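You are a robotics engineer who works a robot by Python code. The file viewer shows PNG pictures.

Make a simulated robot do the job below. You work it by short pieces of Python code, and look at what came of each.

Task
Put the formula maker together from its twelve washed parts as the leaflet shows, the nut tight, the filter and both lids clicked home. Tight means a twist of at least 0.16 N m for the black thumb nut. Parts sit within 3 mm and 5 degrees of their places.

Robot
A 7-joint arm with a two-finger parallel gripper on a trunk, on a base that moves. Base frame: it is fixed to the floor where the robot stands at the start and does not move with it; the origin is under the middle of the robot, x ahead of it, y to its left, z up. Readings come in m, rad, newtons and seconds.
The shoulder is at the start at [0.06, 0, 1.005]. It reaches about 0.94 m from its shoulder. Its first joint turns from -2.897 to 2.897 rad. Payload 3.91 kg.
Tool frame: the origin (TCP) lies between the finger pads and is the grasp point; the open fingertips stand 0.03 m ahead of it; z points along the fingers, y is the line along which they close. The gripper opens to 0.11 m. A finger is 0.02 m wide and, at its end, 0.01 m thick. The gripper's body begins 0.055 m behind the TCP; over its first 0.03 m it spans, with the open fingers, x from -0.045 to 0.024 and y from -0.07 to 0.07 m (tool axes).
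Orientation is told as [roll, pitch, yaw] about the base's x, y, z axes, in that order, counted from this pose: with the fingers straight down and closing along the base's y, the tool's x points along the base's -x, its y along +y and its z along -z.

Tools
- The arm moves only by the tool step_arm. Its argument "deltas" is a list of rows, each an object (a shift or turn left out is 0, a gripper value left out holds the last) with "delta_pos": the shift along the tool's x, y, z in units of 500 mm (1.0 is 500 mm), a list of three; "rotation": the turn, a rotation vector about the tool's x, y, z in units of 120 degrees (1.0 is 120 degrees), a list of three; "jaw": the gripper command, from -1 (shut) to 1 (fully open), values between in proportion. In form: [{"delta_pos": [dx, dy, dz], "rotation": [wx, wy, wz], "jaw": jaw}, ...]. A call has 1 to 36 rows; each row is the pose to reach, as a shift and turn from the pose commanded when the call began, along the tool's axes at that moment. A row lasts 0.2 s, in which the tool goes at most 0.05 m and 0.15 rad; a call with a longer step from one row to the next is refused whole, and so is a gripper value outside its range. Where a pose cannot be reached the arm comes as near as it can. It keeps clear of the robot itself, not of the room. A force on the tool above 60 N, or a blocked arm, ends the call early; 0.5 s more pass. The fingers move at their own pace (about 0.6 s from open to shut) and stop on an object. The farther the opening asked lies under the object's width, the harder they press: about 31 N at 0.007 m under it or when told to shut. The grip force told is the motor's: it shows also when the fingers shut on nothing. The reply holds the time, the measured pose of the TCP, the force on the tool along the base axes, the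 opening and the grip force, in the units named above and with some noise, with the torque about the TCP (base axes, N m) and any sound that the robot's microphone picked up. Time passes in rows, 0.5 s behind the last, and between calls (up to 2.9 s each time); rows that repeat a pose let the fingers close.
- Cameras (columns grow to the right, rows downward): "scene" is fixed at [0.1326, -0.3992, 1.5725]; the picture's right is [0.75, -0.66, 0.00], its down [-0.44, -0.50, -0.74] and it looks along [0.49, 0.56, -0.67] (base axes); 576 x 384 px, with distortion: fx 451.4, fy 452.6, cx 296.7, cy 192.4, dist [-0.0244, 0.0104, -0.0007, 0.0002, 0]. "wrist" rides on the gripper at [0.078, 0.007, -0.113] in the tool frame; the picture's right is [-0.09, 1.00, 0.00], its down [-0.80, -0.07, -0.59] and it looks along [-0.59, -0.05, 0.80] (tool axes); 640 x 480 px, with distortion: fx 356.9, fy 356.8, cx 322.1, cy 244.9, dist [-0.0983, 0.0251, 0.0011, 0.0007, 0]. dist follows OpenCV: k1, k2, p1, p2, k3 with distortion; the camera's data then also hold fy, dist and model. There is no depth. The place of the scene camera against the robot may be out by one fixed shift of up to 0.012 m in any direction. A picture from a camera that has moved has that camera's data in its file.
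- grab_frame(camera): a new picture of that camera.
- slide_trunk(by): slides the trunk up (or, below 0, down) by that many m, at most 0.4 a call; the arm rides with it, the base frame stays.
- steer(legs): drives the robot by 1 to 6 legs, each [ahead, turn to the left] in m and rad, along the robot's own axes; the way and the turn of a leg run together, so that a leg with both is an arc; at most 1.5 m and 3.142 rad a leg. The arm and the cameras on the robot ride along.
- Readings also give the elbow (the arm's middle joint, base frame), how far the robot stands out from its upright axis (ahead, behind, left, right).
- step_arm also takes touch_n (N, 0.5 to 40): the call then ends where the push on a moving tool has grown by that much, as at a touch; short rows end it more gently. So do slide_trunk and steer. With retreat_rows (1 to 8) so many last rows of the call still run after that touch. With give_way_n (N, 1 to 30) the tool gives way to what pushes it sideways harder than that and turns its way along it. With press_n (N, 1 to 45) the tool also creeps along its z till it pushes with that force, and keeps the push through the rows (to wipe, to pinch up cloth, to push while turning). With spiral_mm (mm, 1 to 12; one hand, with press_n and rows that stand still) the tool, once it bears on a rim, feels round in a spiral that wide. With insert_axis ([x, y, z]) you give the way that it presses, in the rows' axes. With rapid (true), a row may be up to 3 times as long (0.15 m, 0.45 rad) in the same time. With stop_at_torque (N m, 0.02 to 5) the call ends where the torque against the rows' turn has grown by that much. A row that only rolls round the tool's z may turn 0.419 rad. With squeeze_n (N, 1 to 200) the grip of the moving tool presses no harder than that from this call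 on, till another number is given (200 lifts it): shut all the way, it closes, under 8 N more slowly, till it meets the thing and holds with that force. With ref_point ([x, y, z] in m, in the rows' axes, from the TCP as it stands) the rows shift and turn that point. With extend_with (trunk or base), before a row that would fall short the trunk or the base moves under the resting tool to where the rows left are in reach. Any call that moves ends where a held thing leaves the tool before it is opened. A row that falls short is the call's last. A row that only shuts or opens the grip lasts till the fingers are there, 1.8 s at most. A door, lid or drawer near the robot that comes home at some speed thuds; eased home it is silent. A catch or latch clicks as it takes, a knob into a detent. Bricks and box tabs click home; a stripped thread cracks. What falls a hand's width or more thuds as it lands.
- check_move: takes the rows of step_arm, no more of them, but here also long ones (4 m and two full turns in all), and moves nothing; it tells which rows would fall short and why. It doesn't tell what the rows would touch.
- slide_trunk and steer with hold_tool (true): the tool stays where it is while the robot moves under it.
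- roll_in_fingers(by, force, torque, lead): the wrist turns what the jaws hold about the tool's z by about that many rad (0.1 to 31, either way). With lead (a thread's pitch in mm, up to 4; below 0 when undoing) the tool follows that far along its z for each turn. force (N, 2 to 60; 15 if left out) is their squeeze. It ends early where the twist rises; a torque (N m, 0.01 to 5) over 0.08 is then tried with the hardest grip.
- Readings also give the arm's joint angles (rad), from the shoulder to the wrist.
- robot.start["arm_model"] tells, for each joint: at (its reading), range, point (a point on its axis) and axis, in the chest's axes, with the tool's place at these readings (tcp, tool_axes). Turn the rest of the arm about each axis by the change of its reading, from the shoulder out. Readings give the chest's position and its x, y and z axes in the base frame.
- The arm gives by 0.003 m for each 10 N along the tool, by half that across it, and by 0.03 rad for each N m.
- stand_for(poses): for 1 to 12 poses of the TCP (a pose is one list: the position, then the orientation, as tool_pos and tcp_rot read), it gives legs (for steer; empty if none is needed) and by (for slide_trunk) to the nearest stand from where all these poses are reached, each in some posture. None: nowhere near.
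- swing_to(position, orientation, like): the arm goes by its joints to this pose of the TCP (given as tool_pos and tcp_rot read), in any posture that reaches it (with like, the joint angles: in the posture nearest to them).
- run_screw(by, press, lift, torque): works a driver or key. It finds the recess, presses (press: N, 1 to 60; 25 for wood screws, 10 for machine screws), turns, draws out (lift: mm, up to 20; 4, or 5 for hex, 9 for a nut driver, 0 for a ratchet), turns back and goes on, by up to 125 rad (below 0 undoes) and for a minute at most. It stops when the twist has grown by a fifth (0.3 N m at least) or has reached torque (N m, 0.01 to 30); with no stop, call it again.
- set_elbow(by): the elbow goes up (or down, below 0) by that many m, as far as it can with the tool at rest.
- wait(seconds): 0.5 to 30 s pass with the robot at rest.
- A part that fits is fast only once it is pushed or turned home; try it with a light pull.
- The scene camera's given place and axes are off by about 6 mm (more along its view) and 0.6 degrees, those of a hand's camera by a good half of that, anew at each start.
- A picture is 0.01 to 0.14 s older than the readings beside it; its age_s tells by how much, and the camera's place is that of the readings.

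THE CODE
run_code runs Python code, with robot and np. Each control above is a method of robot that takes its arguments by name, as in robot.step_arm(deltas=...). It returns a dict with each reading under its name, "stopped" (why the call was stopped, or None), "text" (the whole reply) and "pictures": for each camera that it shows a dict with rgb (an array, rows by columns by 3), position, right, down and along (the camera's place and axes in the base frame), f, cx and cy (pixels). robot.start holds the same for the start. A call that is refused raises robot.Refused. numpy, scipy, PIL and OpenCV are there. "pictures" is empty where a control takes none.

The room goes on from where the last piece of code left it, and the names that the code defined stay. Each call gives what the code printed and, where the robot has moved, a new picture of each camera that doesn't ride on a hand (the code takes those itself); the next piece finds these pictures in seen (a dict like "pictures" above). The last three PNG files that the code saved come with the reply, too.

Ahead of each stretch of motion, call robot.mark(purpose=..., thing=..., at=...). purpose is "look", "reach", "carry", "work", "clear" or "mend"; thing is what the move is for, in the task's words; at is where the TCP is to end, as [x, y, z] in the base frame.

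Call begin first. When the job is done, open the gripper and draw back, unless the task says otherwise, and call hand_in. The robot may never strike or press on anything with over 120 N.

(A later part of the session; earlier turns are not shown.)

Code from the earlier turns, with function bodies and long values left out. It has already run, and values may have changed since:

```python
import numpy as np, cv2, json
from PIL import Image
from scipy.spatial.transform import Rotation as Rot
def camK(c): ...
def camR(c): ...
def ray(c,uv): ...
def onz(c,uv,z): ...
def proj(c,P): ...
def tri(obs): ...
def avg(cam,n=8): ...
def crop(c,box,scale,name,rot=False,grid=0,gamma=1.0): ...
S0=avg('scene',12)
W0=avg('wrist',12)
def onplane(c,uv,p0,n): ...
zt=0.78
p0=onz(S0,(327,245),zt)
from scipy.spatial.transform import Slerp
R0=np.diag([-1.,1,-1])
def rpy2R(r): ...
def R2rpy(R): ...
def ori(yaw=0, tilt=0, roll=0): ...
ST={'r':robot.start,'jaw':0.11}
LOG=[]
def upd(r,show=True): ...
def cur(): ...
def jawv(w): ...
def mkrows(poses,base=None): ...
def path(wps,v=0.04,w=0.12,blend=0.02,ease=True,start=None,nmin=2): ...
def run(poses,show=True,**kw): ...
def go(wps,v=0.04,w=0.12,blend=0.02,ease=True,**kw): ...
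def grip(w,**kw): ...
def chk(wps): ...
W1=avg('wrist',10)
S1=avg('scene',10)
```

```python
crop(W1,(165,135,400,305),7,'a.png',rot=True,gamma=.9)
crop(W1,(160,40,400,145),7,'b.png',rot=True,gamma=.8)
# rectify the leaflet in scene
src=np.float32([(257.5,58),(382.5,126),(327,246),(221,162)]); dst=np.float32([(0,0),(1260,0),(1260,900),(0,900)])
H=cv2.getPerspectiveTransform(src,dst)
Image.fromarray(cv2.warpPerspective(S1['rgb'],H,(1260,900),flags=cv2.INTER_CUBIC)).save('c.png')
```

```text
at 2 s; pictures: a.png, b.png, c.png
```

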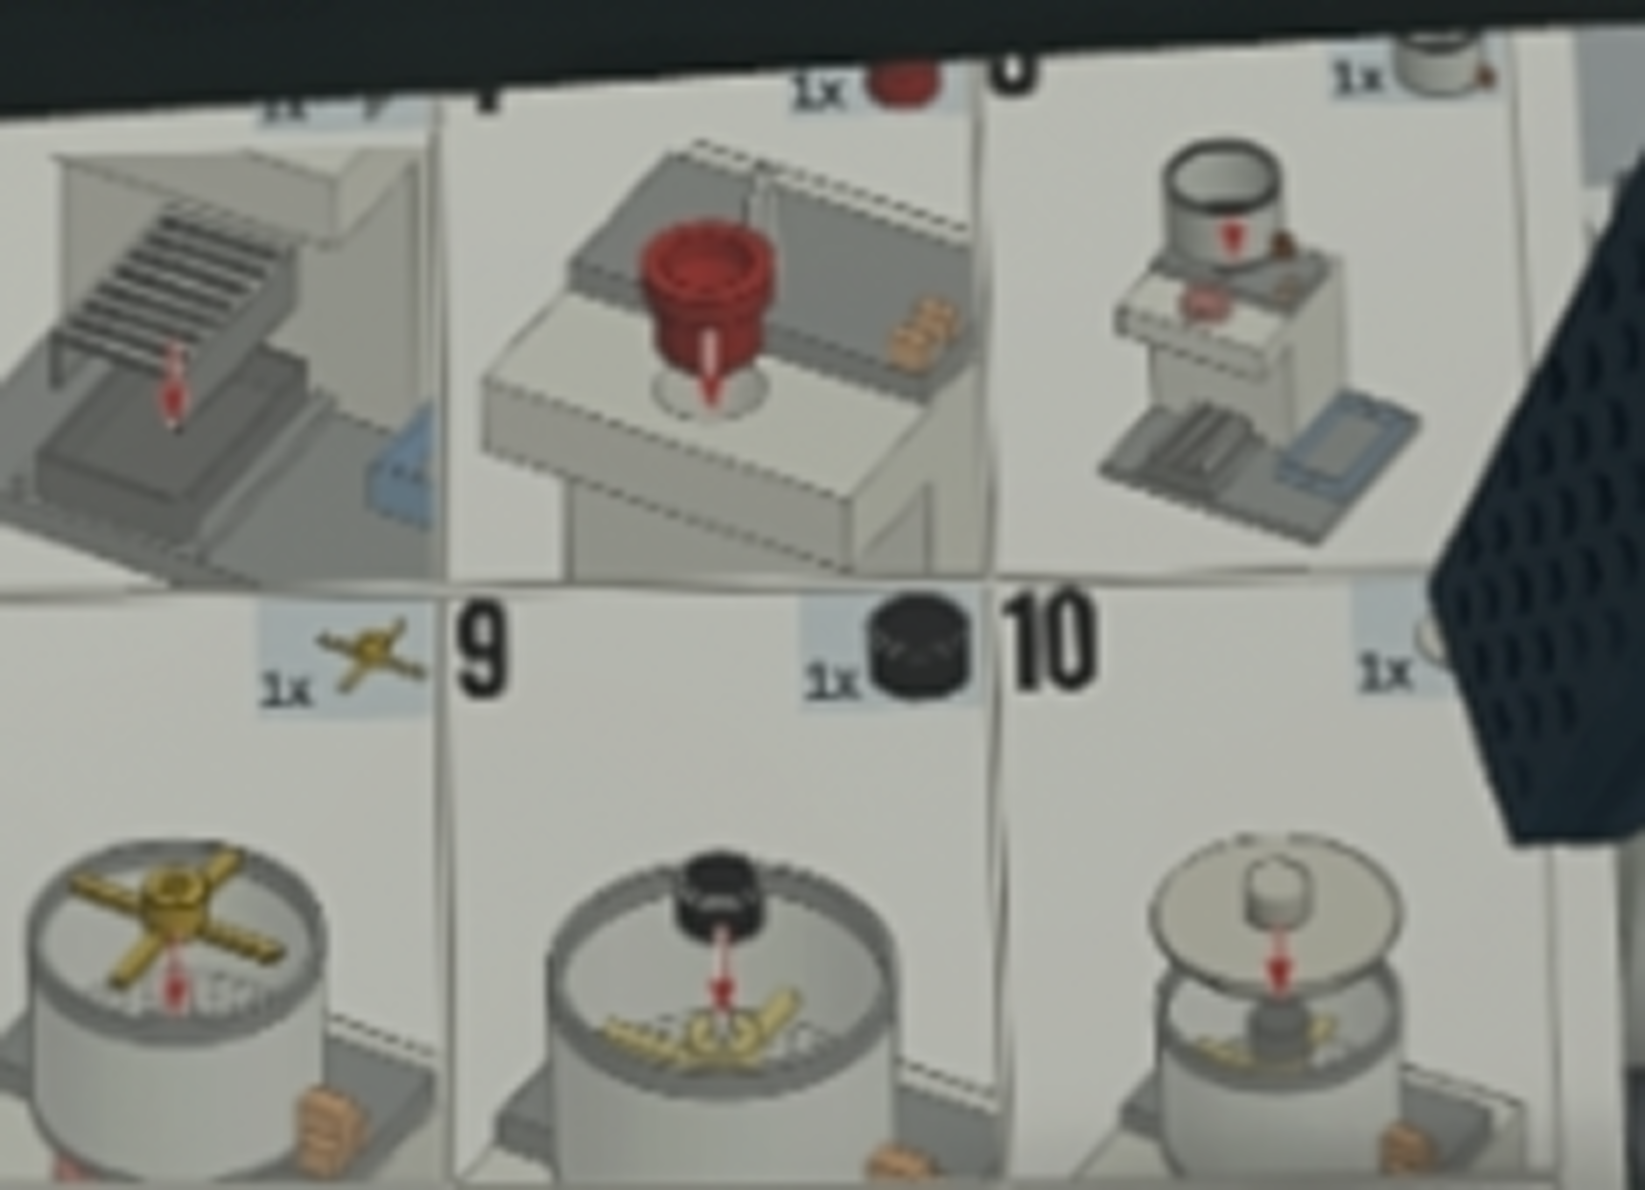

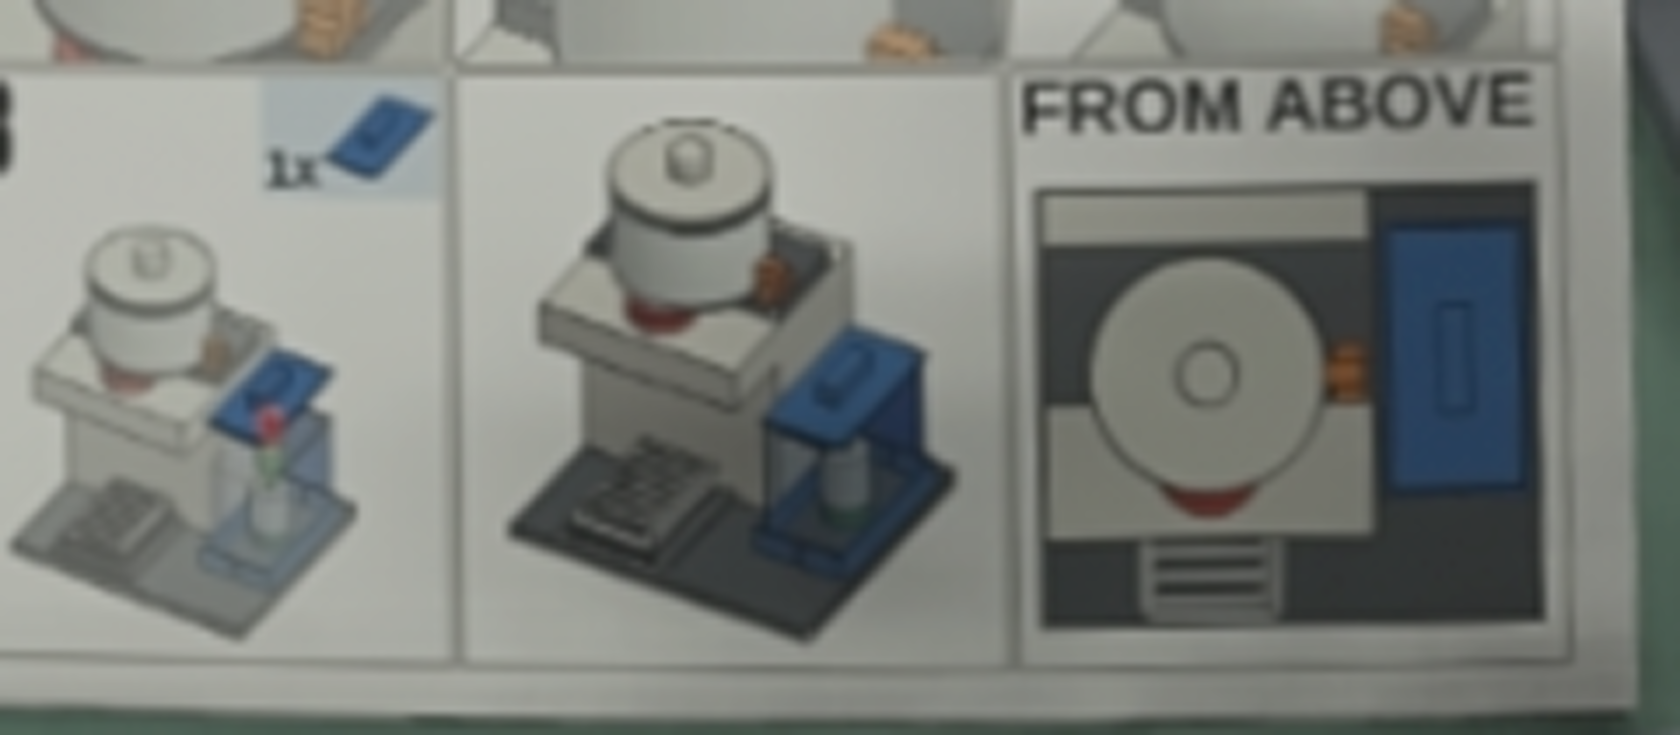

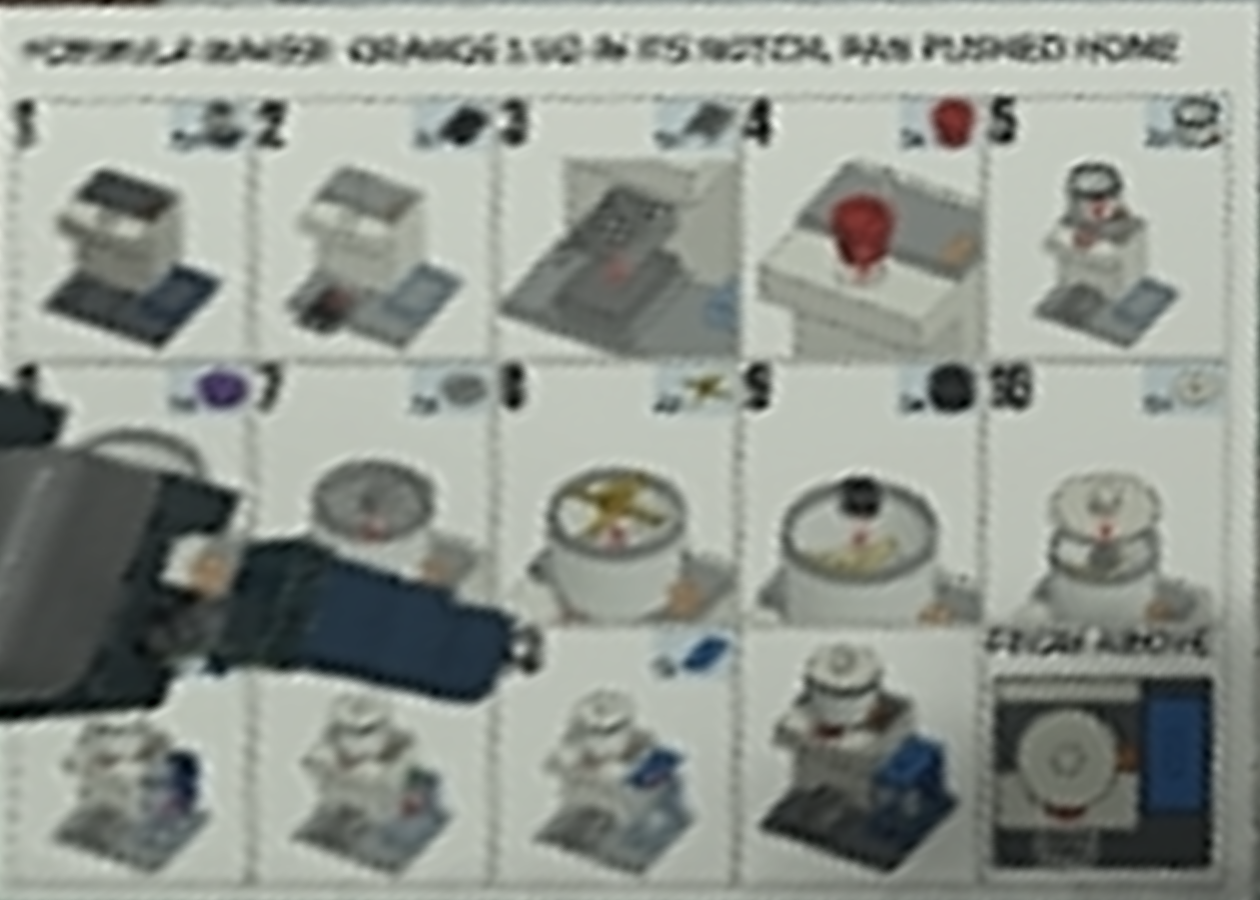

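```python
def overlay(c,pts,box,scale,name,rot=False,gamma=1.0,lines=None,grid=10):
    im=crop(c,box,scale,name,grid=grid,gamma=gamma).copy(); x0,y0=box[:2]
    f=lambda uv:(int(round((uv[0]-x0+.5)*scale*16)),int(round((uv[1]-y0+.5)*scale*16)))
    if pts is not None and len(pts):
        for uv in proj(c,pts): cv2.circle(im,f(uv),3*16,(255,0,0),1,cv2.LINE_AA,4)
    for L in (lines or []):
        uv=proj(c,L)
        for a,b in zip(uv[:-1],uv[1:]): cv2.line(im,f(a),f(b),(255,60,0),1,cv2.LINE_AA,4)
    if rot: im=im[::-1,::-1]
    Image.fromarray(np.ascontiguousarray(im)).save(name)
p,R=cur()
print(R.T@(W1['position']-p), R.T@camR(W1))
p_,R_=np.array(robot.start['tool_pos']),rpy2R(robot.start['tcp_rot'])
print(R_.T@(W0['position']-p_), R_.T@camR(W0))
pts=[p+R@np.array([x,y,z]) for x in(-.01,.01) for y in(-.055,.055,-.065,.065) for z in (0.03,)]
overlay(W1,pts,(130,150,230,260),9,'a.png',gamma=.6)
overlay(W1,pts,(420,135,520,245),9,'b.png',gamma=.6)
crop(W1,(0,80,180,295),6,'c.png',grid=10,gamma=.8)
```

```text
[ 0.0783  0.0079 -0.1115] [[-0.0885 -0.8009 -0.5922]
 [ 0.9961 -0.0711 -0.0527]
 [ 0.0001 -0.5946  0.804 ]]
[ 0.0803  0.0061 -0.111 ] [[-0.0893 -0.8007 -0.5924]
 [ 0.996  -0.0722 -0.0526]
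 [-0.0006 -0.5948  0.8039]]
at 2 s; pictures: a.png, b.png, c.png
```

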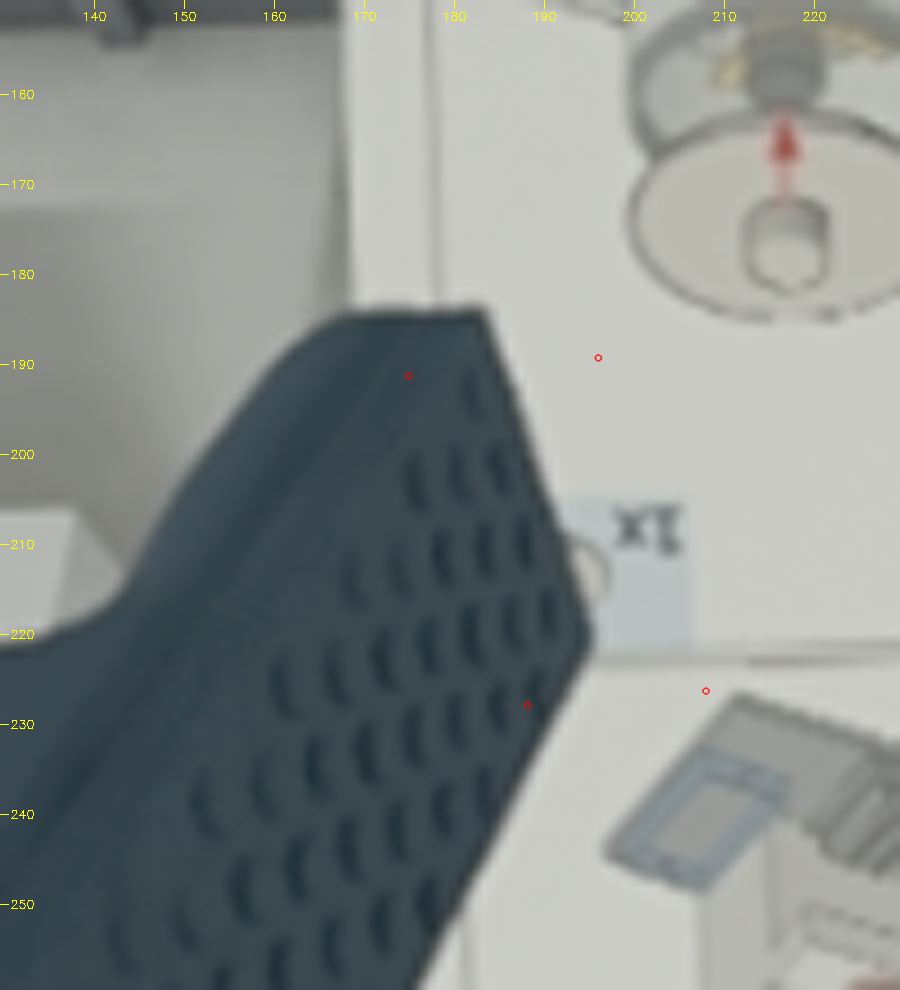

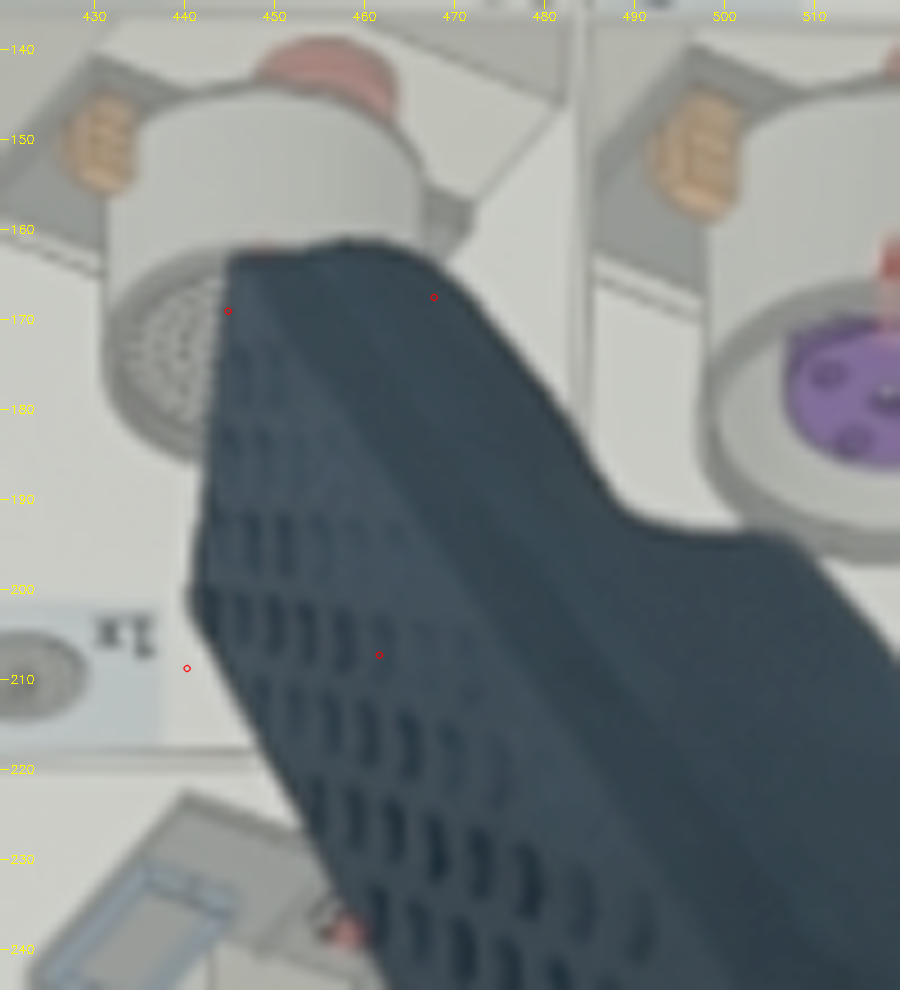

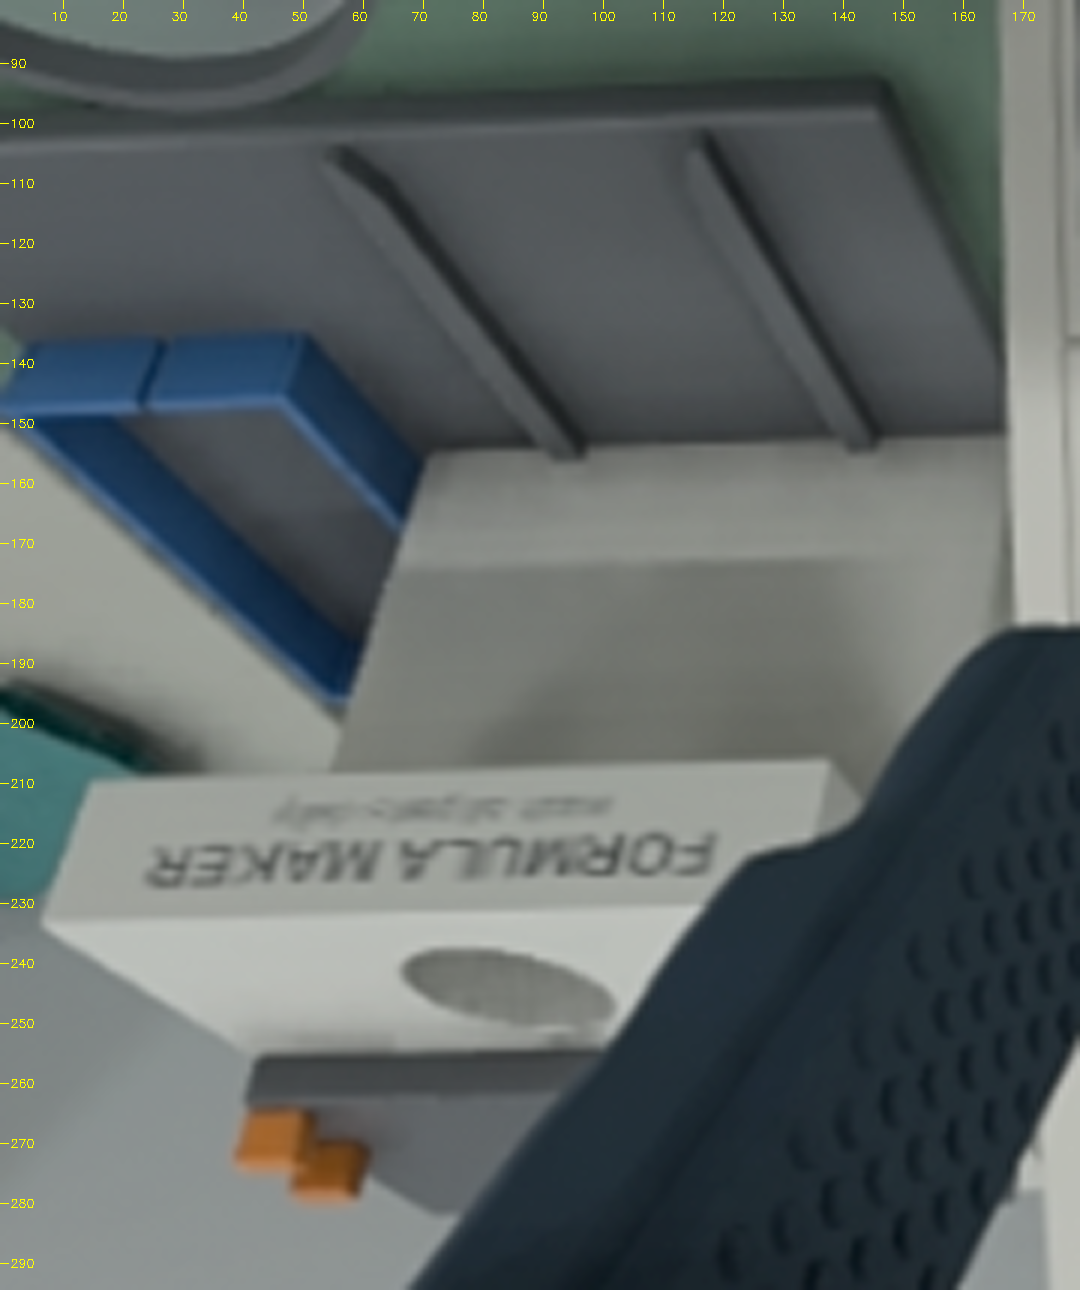

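```python
def tcp_from_tip(tip,R,d=0.03): return np.array(tip)-R[:,2]*d
Rg=ori(17.6,22); ax=np.array([np.cos(np.radians(17.6)),np.sin(np.radians(17.6)),0])
tip=np.array([0.549,0.174,0.79])-0.024*ax
pg=tcp_from_tip(tip,Rg); print(pg)
robot.mark(purpose='reach',thing='drip pan',at=list(pg))
r=go([(pg+[0,0,0.06],Rg,0.080)])
W2=avg('wrist',10); S2=avg('scene',10)
p,R=cur(); print(R.T@(W2['position']-p))
crop(W2,(0,0,640,330),3,'a.png',gamma=.7,grid=20)
overlay(S2,[W2['position'],p,p+R[:,2]*.03],(180,150,380,320),6,'b.png',gamma=.7)
```

```text
[0.5154 0.1633 0.8178]
t 4.0 pos [0.5162, 0.1635, 0.8772] rpy [  0.  -22.   17.2] F [-0.4, -0.5, 0.4] T [0.03, -0.01, 0.01] open 0.0804 grip 0.1 stop: None
    joint angles: [-0.278, 0.405, 0.084, 2.159, -0.255, 0.197, 0.286]
    joints allow a turn about the tool's z of: [4.014, -4.189]
[ 0.0797  0.006  -0.1138]
at 4 s; pictures: scene, a.png, b.png
```

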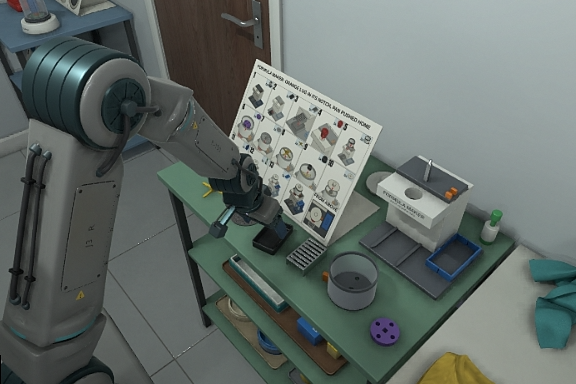

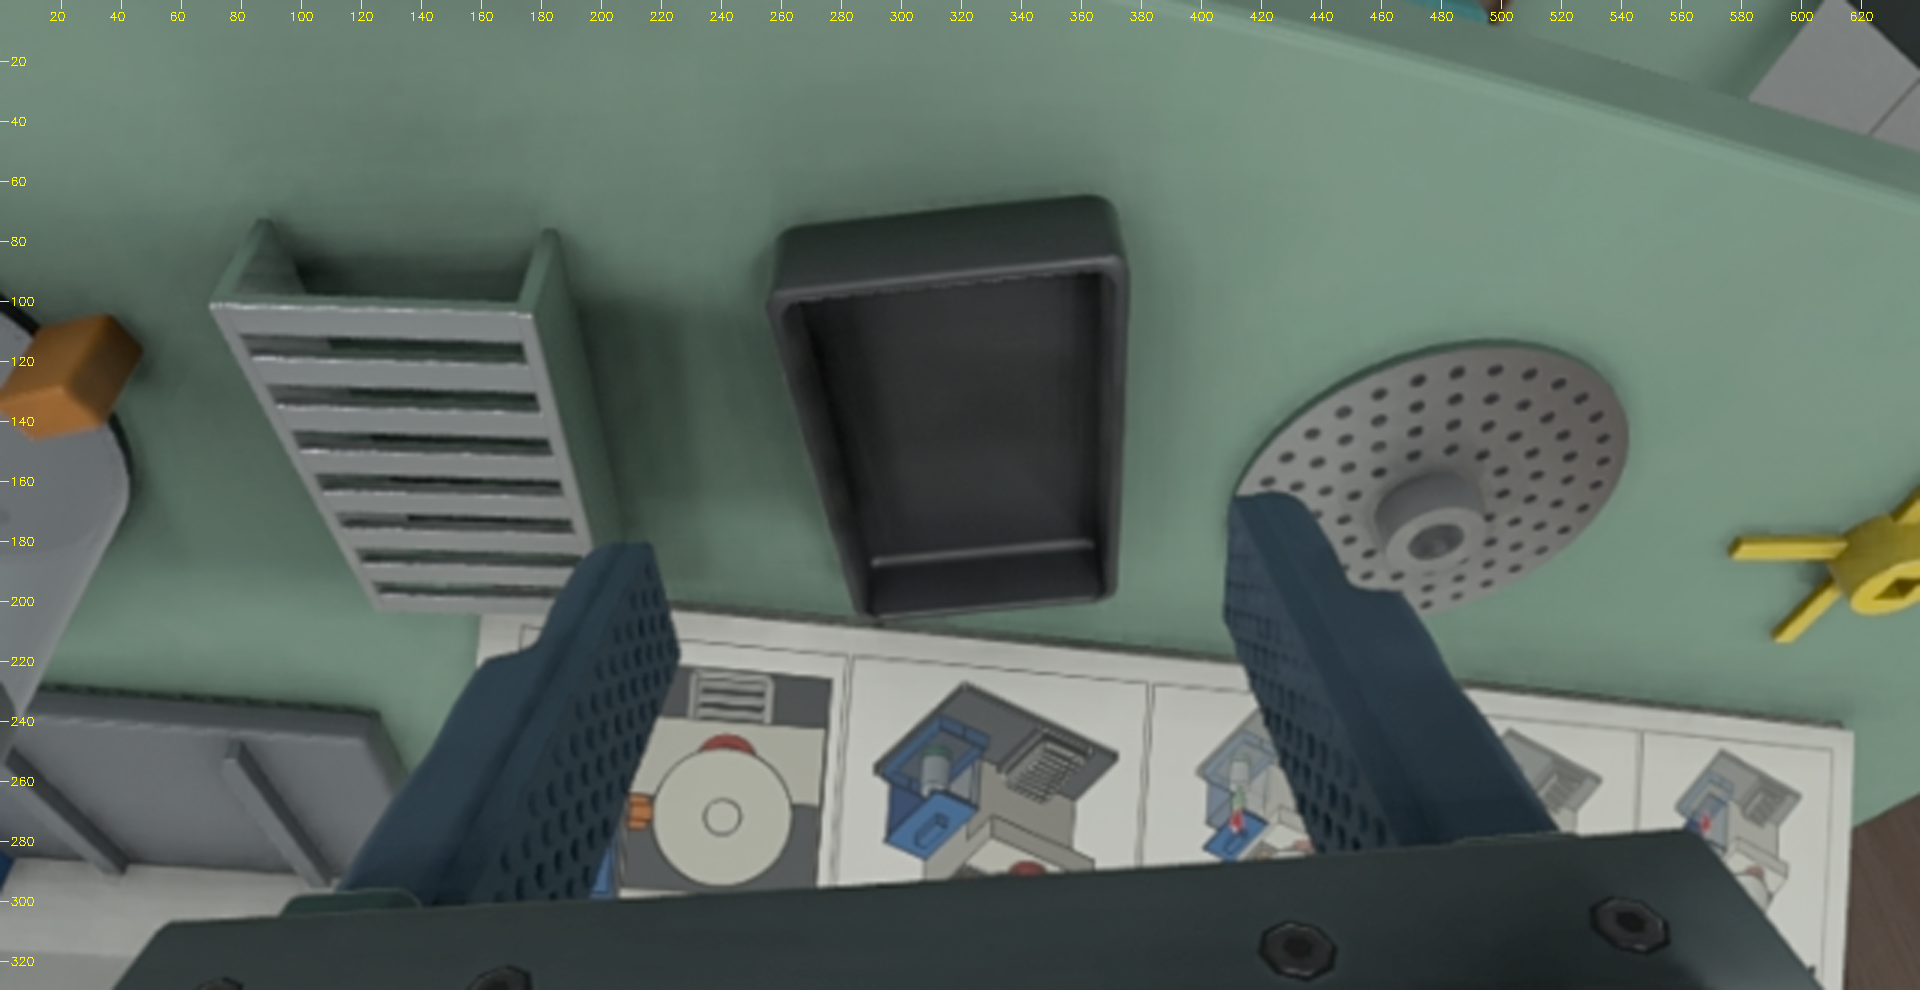

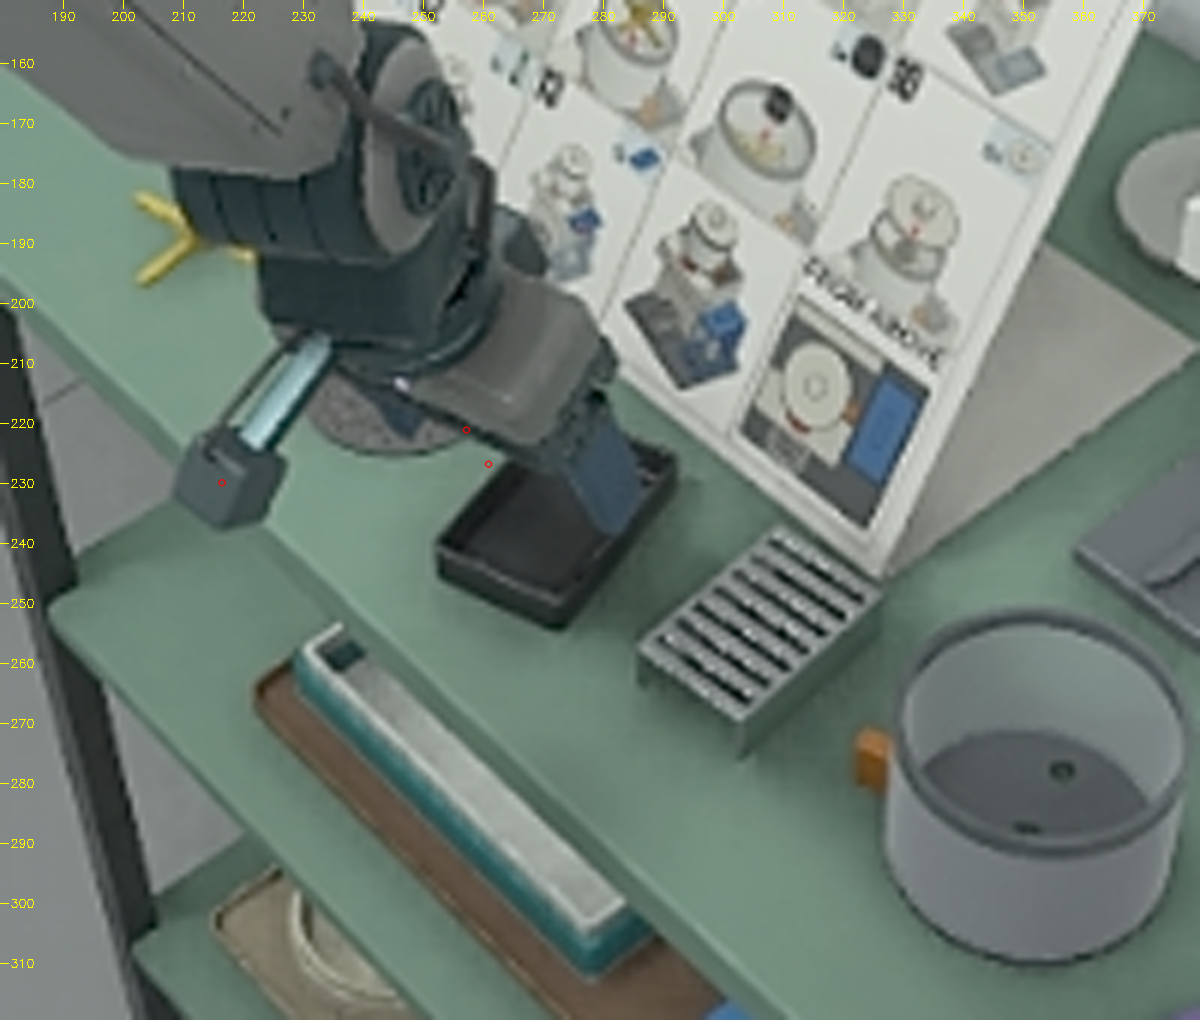

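```python
for i in range(2):
    r=upd(robot.wait(seconds=0.5)); c=robot.grab_frame(camera='wrist')['pictures']['wrist']; print(c['position'],c['along'],c['right'])
print(W2['position'],W2['along'],W2['right'])
crop(W2,(60,55,390,225),5,'a.png',gamma=.6,grid=10)
crop(W2,(0,195,330,310),5,'b.png',gamma=.7,grid=10)
crop(W2,(370,100,640,300),6,'c.png',gamma=.7,grid=10)
```

```text
t 4.5 pos [0.5162, 0.1636, 0.8775] rpy [  0.  -22.1  17.2] F [0.7, -0.7, 0.4] T [0.03, 0.0, -0.01] open 0.0804 grip 0.0 stop: None
    mean force: [0.22, 0.07, 0.15]
    joint angles: [-0.278, 0.405, 0.084, 2.159, -0.255, 0.197, 0.286]
[0.4031 0.1348 0.953 ] [ 0.8286  0.2038 -0.5214] [-0.2194  0.9751  0.0326]
t 5.0 pos [0.5163, 0.1636, 0.8775] rpy [  0.  -22.1  17.2] F [-0.7, -0.6, 0.5] T [0.03, -0.05, 0.03] open 0.0804 grip 0.0 stop: None
    mean force: [-0.08, 0.32, 0.05]
    joint angles: [-0.278, 0.405, 0.084, 2.159, -0.255, 0.197, 0.286]
[0.4031 0.1348 0.953 ] [ 0.8286  0.2038 -0.5213] [-0.2194  0.9751  0.0326]
[0.4031 0.1347 0.9528] [ 0.8284  0.204  -0.5217] [-0.2196  0.975   0.0326]
at 5 s; pictures: scene, a.png, b.png, c.png
```

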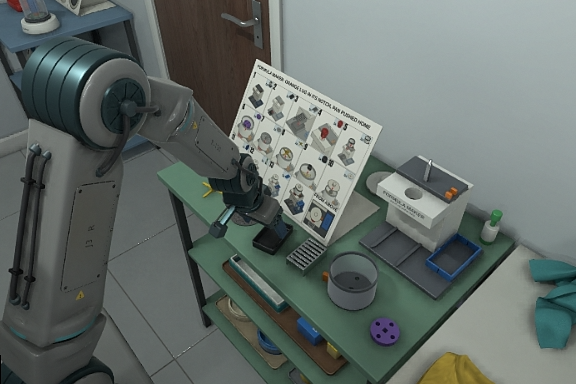

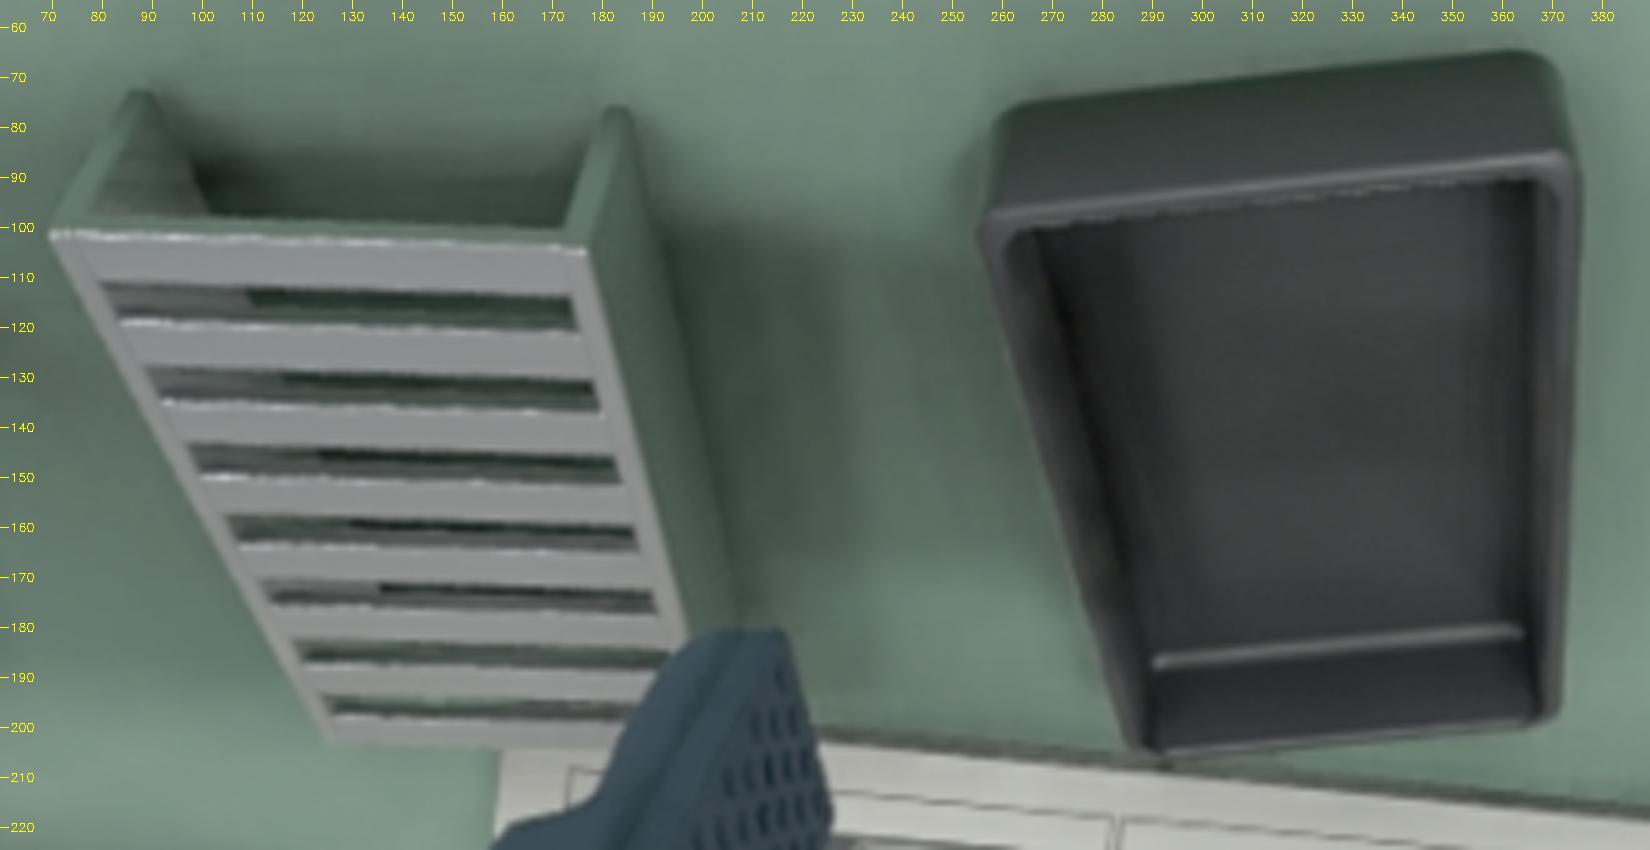

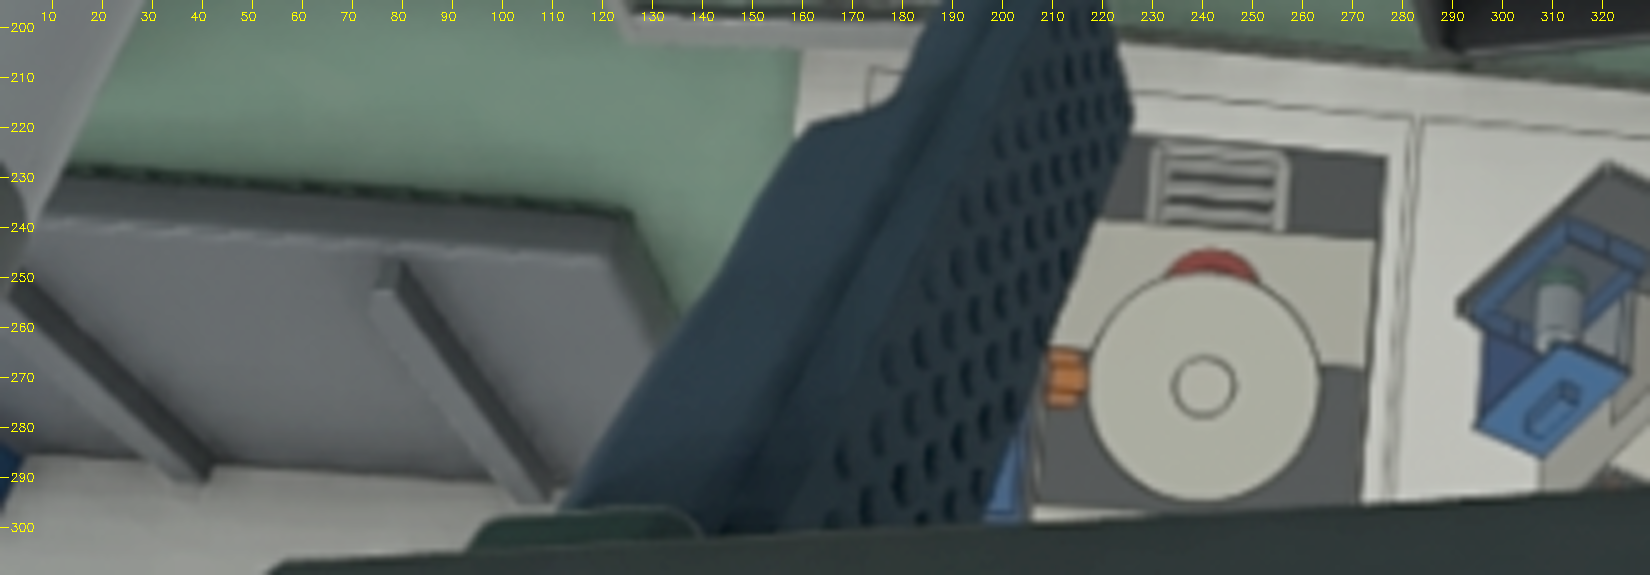

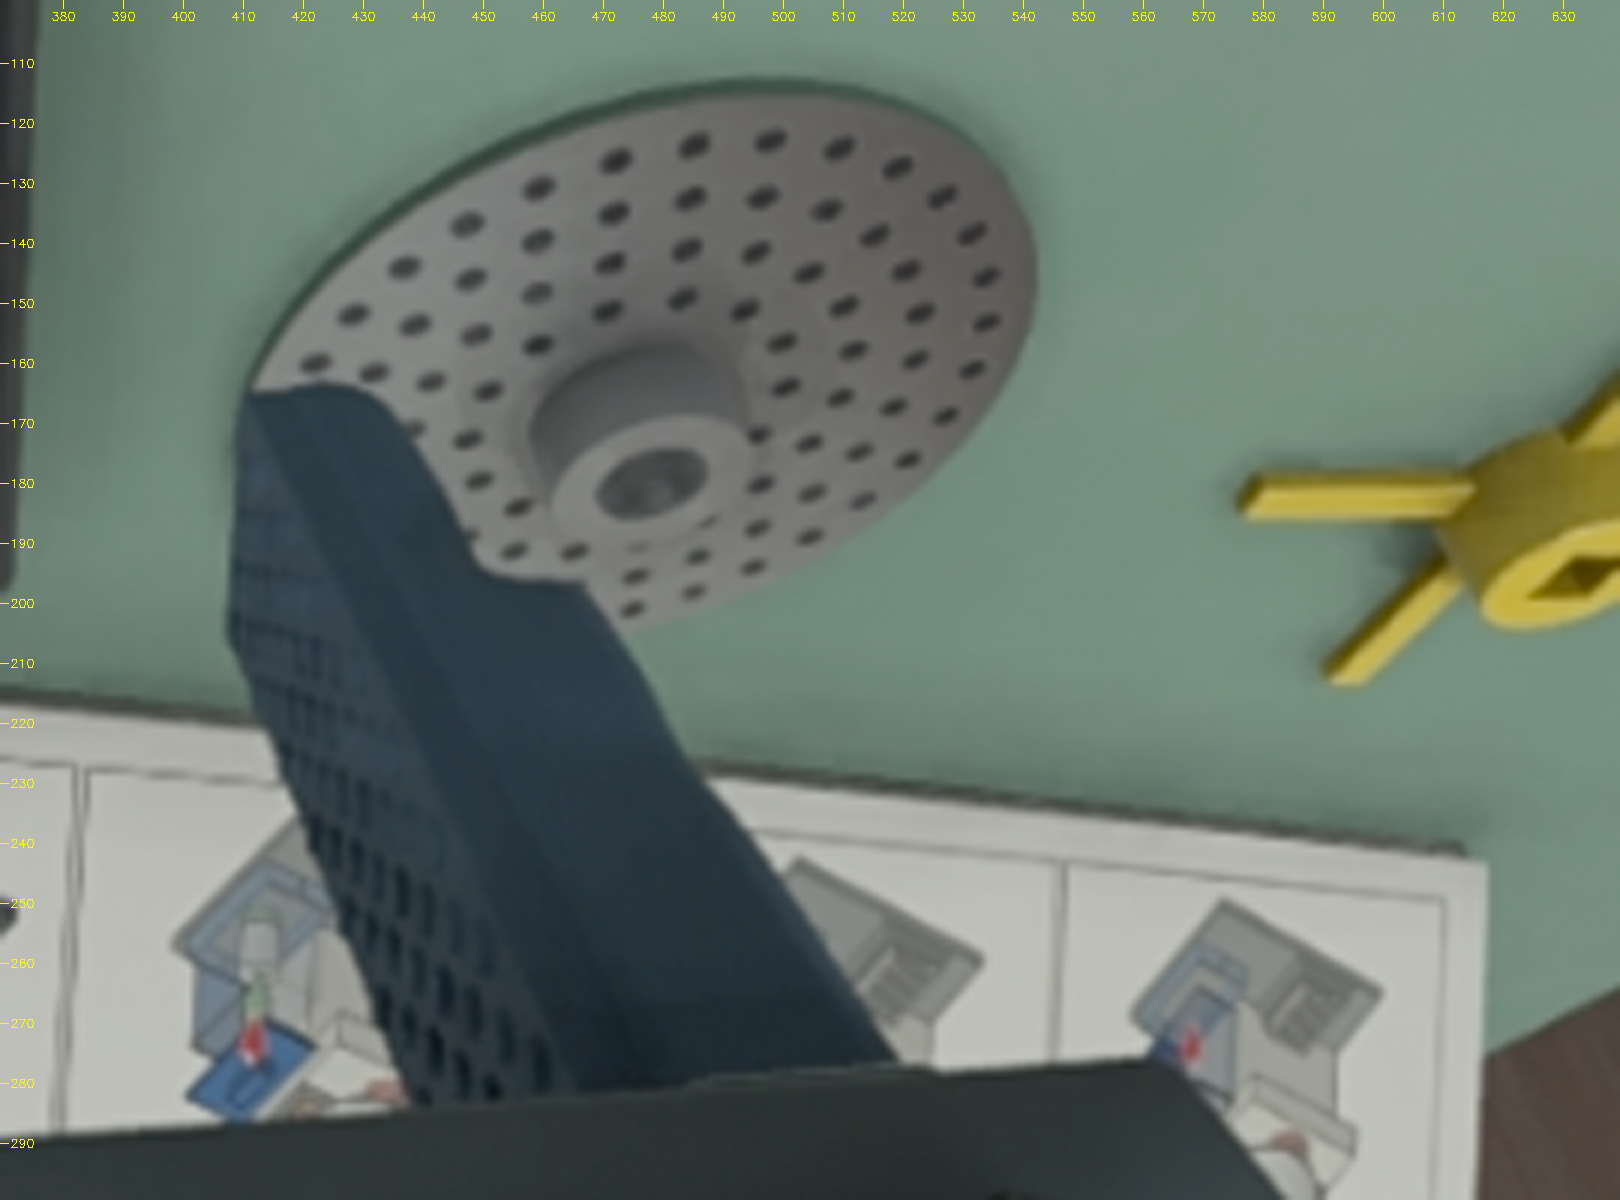

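```python
from scipy.optimize import least_squares
from scipy.sparse import lil_matrix
for c,l in ((W0,robot.start),(W1,LOG[0]),(W2,LOG[1])):
    c['tp']=np.array(l['tool_pos']); c['tR']=rpy2R(l['tcp_rot']); c['open']=l['opening']
def rectify(c,O,U,V,nu,nv,res):
    uu,vv=np.meshgrid(np.arange(nu)*res,np.arange(nv)*res)
    P=O+uu[...,None]*U+vv[...,None]*V
    q=(P.reshape(-1,3)-np.array(c['position']))@camR(c)
    x=q[:,0]/q[:,2];y=q[:,1]/q[:,2];r2=x*x+y*y;k1,k2,p1,p2,k3=c['dist']
    g=1+k1*r2+k2*r2*r2
    mx=(x*g+2*p1*x*y+p2*(r2+2*x*x))*c['f']+c['cx'];my=(y*g+p1*(r2+2*y*y)+2*p2*x*y)*c['fy']+c['cy']
    mx[(q[:,2]<=0)|(r2>2)]=-99
    return cv2.remap(c['rgb'],mx.reshape(nv,nu).astype(np.float32),my.reshape(nv,nu).astype(np.float32),cv2.INTER_CUBIC)
def w1px(X,Y): return (639-( (X+.5)/3-.5), 329-((Y+.5)/3-.5))
A=tri([(W1,w1px(242,828)),(W2,(617,243.3)),(W0,(610,172))]); B=tri([(W1,w1px(1421,858)),(W0,(338.5,192.6))]); C=tri([(W1,w1px(1237,716)),(W2,(240.4,271.8))]); D=tri([(W1,w1px(363,453)),(W0,(615,257))])
print(A,B,C,D)
U=B[0]-A[0];U/=np.linalg.norm(U); V=D[0]-A[0];V-=U*(U@V);V/=np.linalg.norm(V);V=-V;print(U,V)
O=A[0]-V*0.31-U*0.01
ims=[rectify(c,O,U,V,880,660,.0005) for c in (W0,W1,W2,S1)]
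Image.fromarray(np.vstack([np.hstack(ims[:2]),np.hstack(ims[2:])])).save('a.png')
```

```text
(array([0.6163, 0.4928, 0.7841]), [2.1, 0.7, 1.5]) (array([0.6246, 0.0692, 0.7782]), [0.5, 0.5]) (array([0.64  , 0.1327, 0.8322]), [1.7, 1.7]) (array([0.6902, 0.4502, 0.9004]), [0.5, 0.5])
[ 0.0196 -0.9997 -0.0141] [-0.53    0.0016 -0.848 ]
at 5 s; pictures: a.png
```

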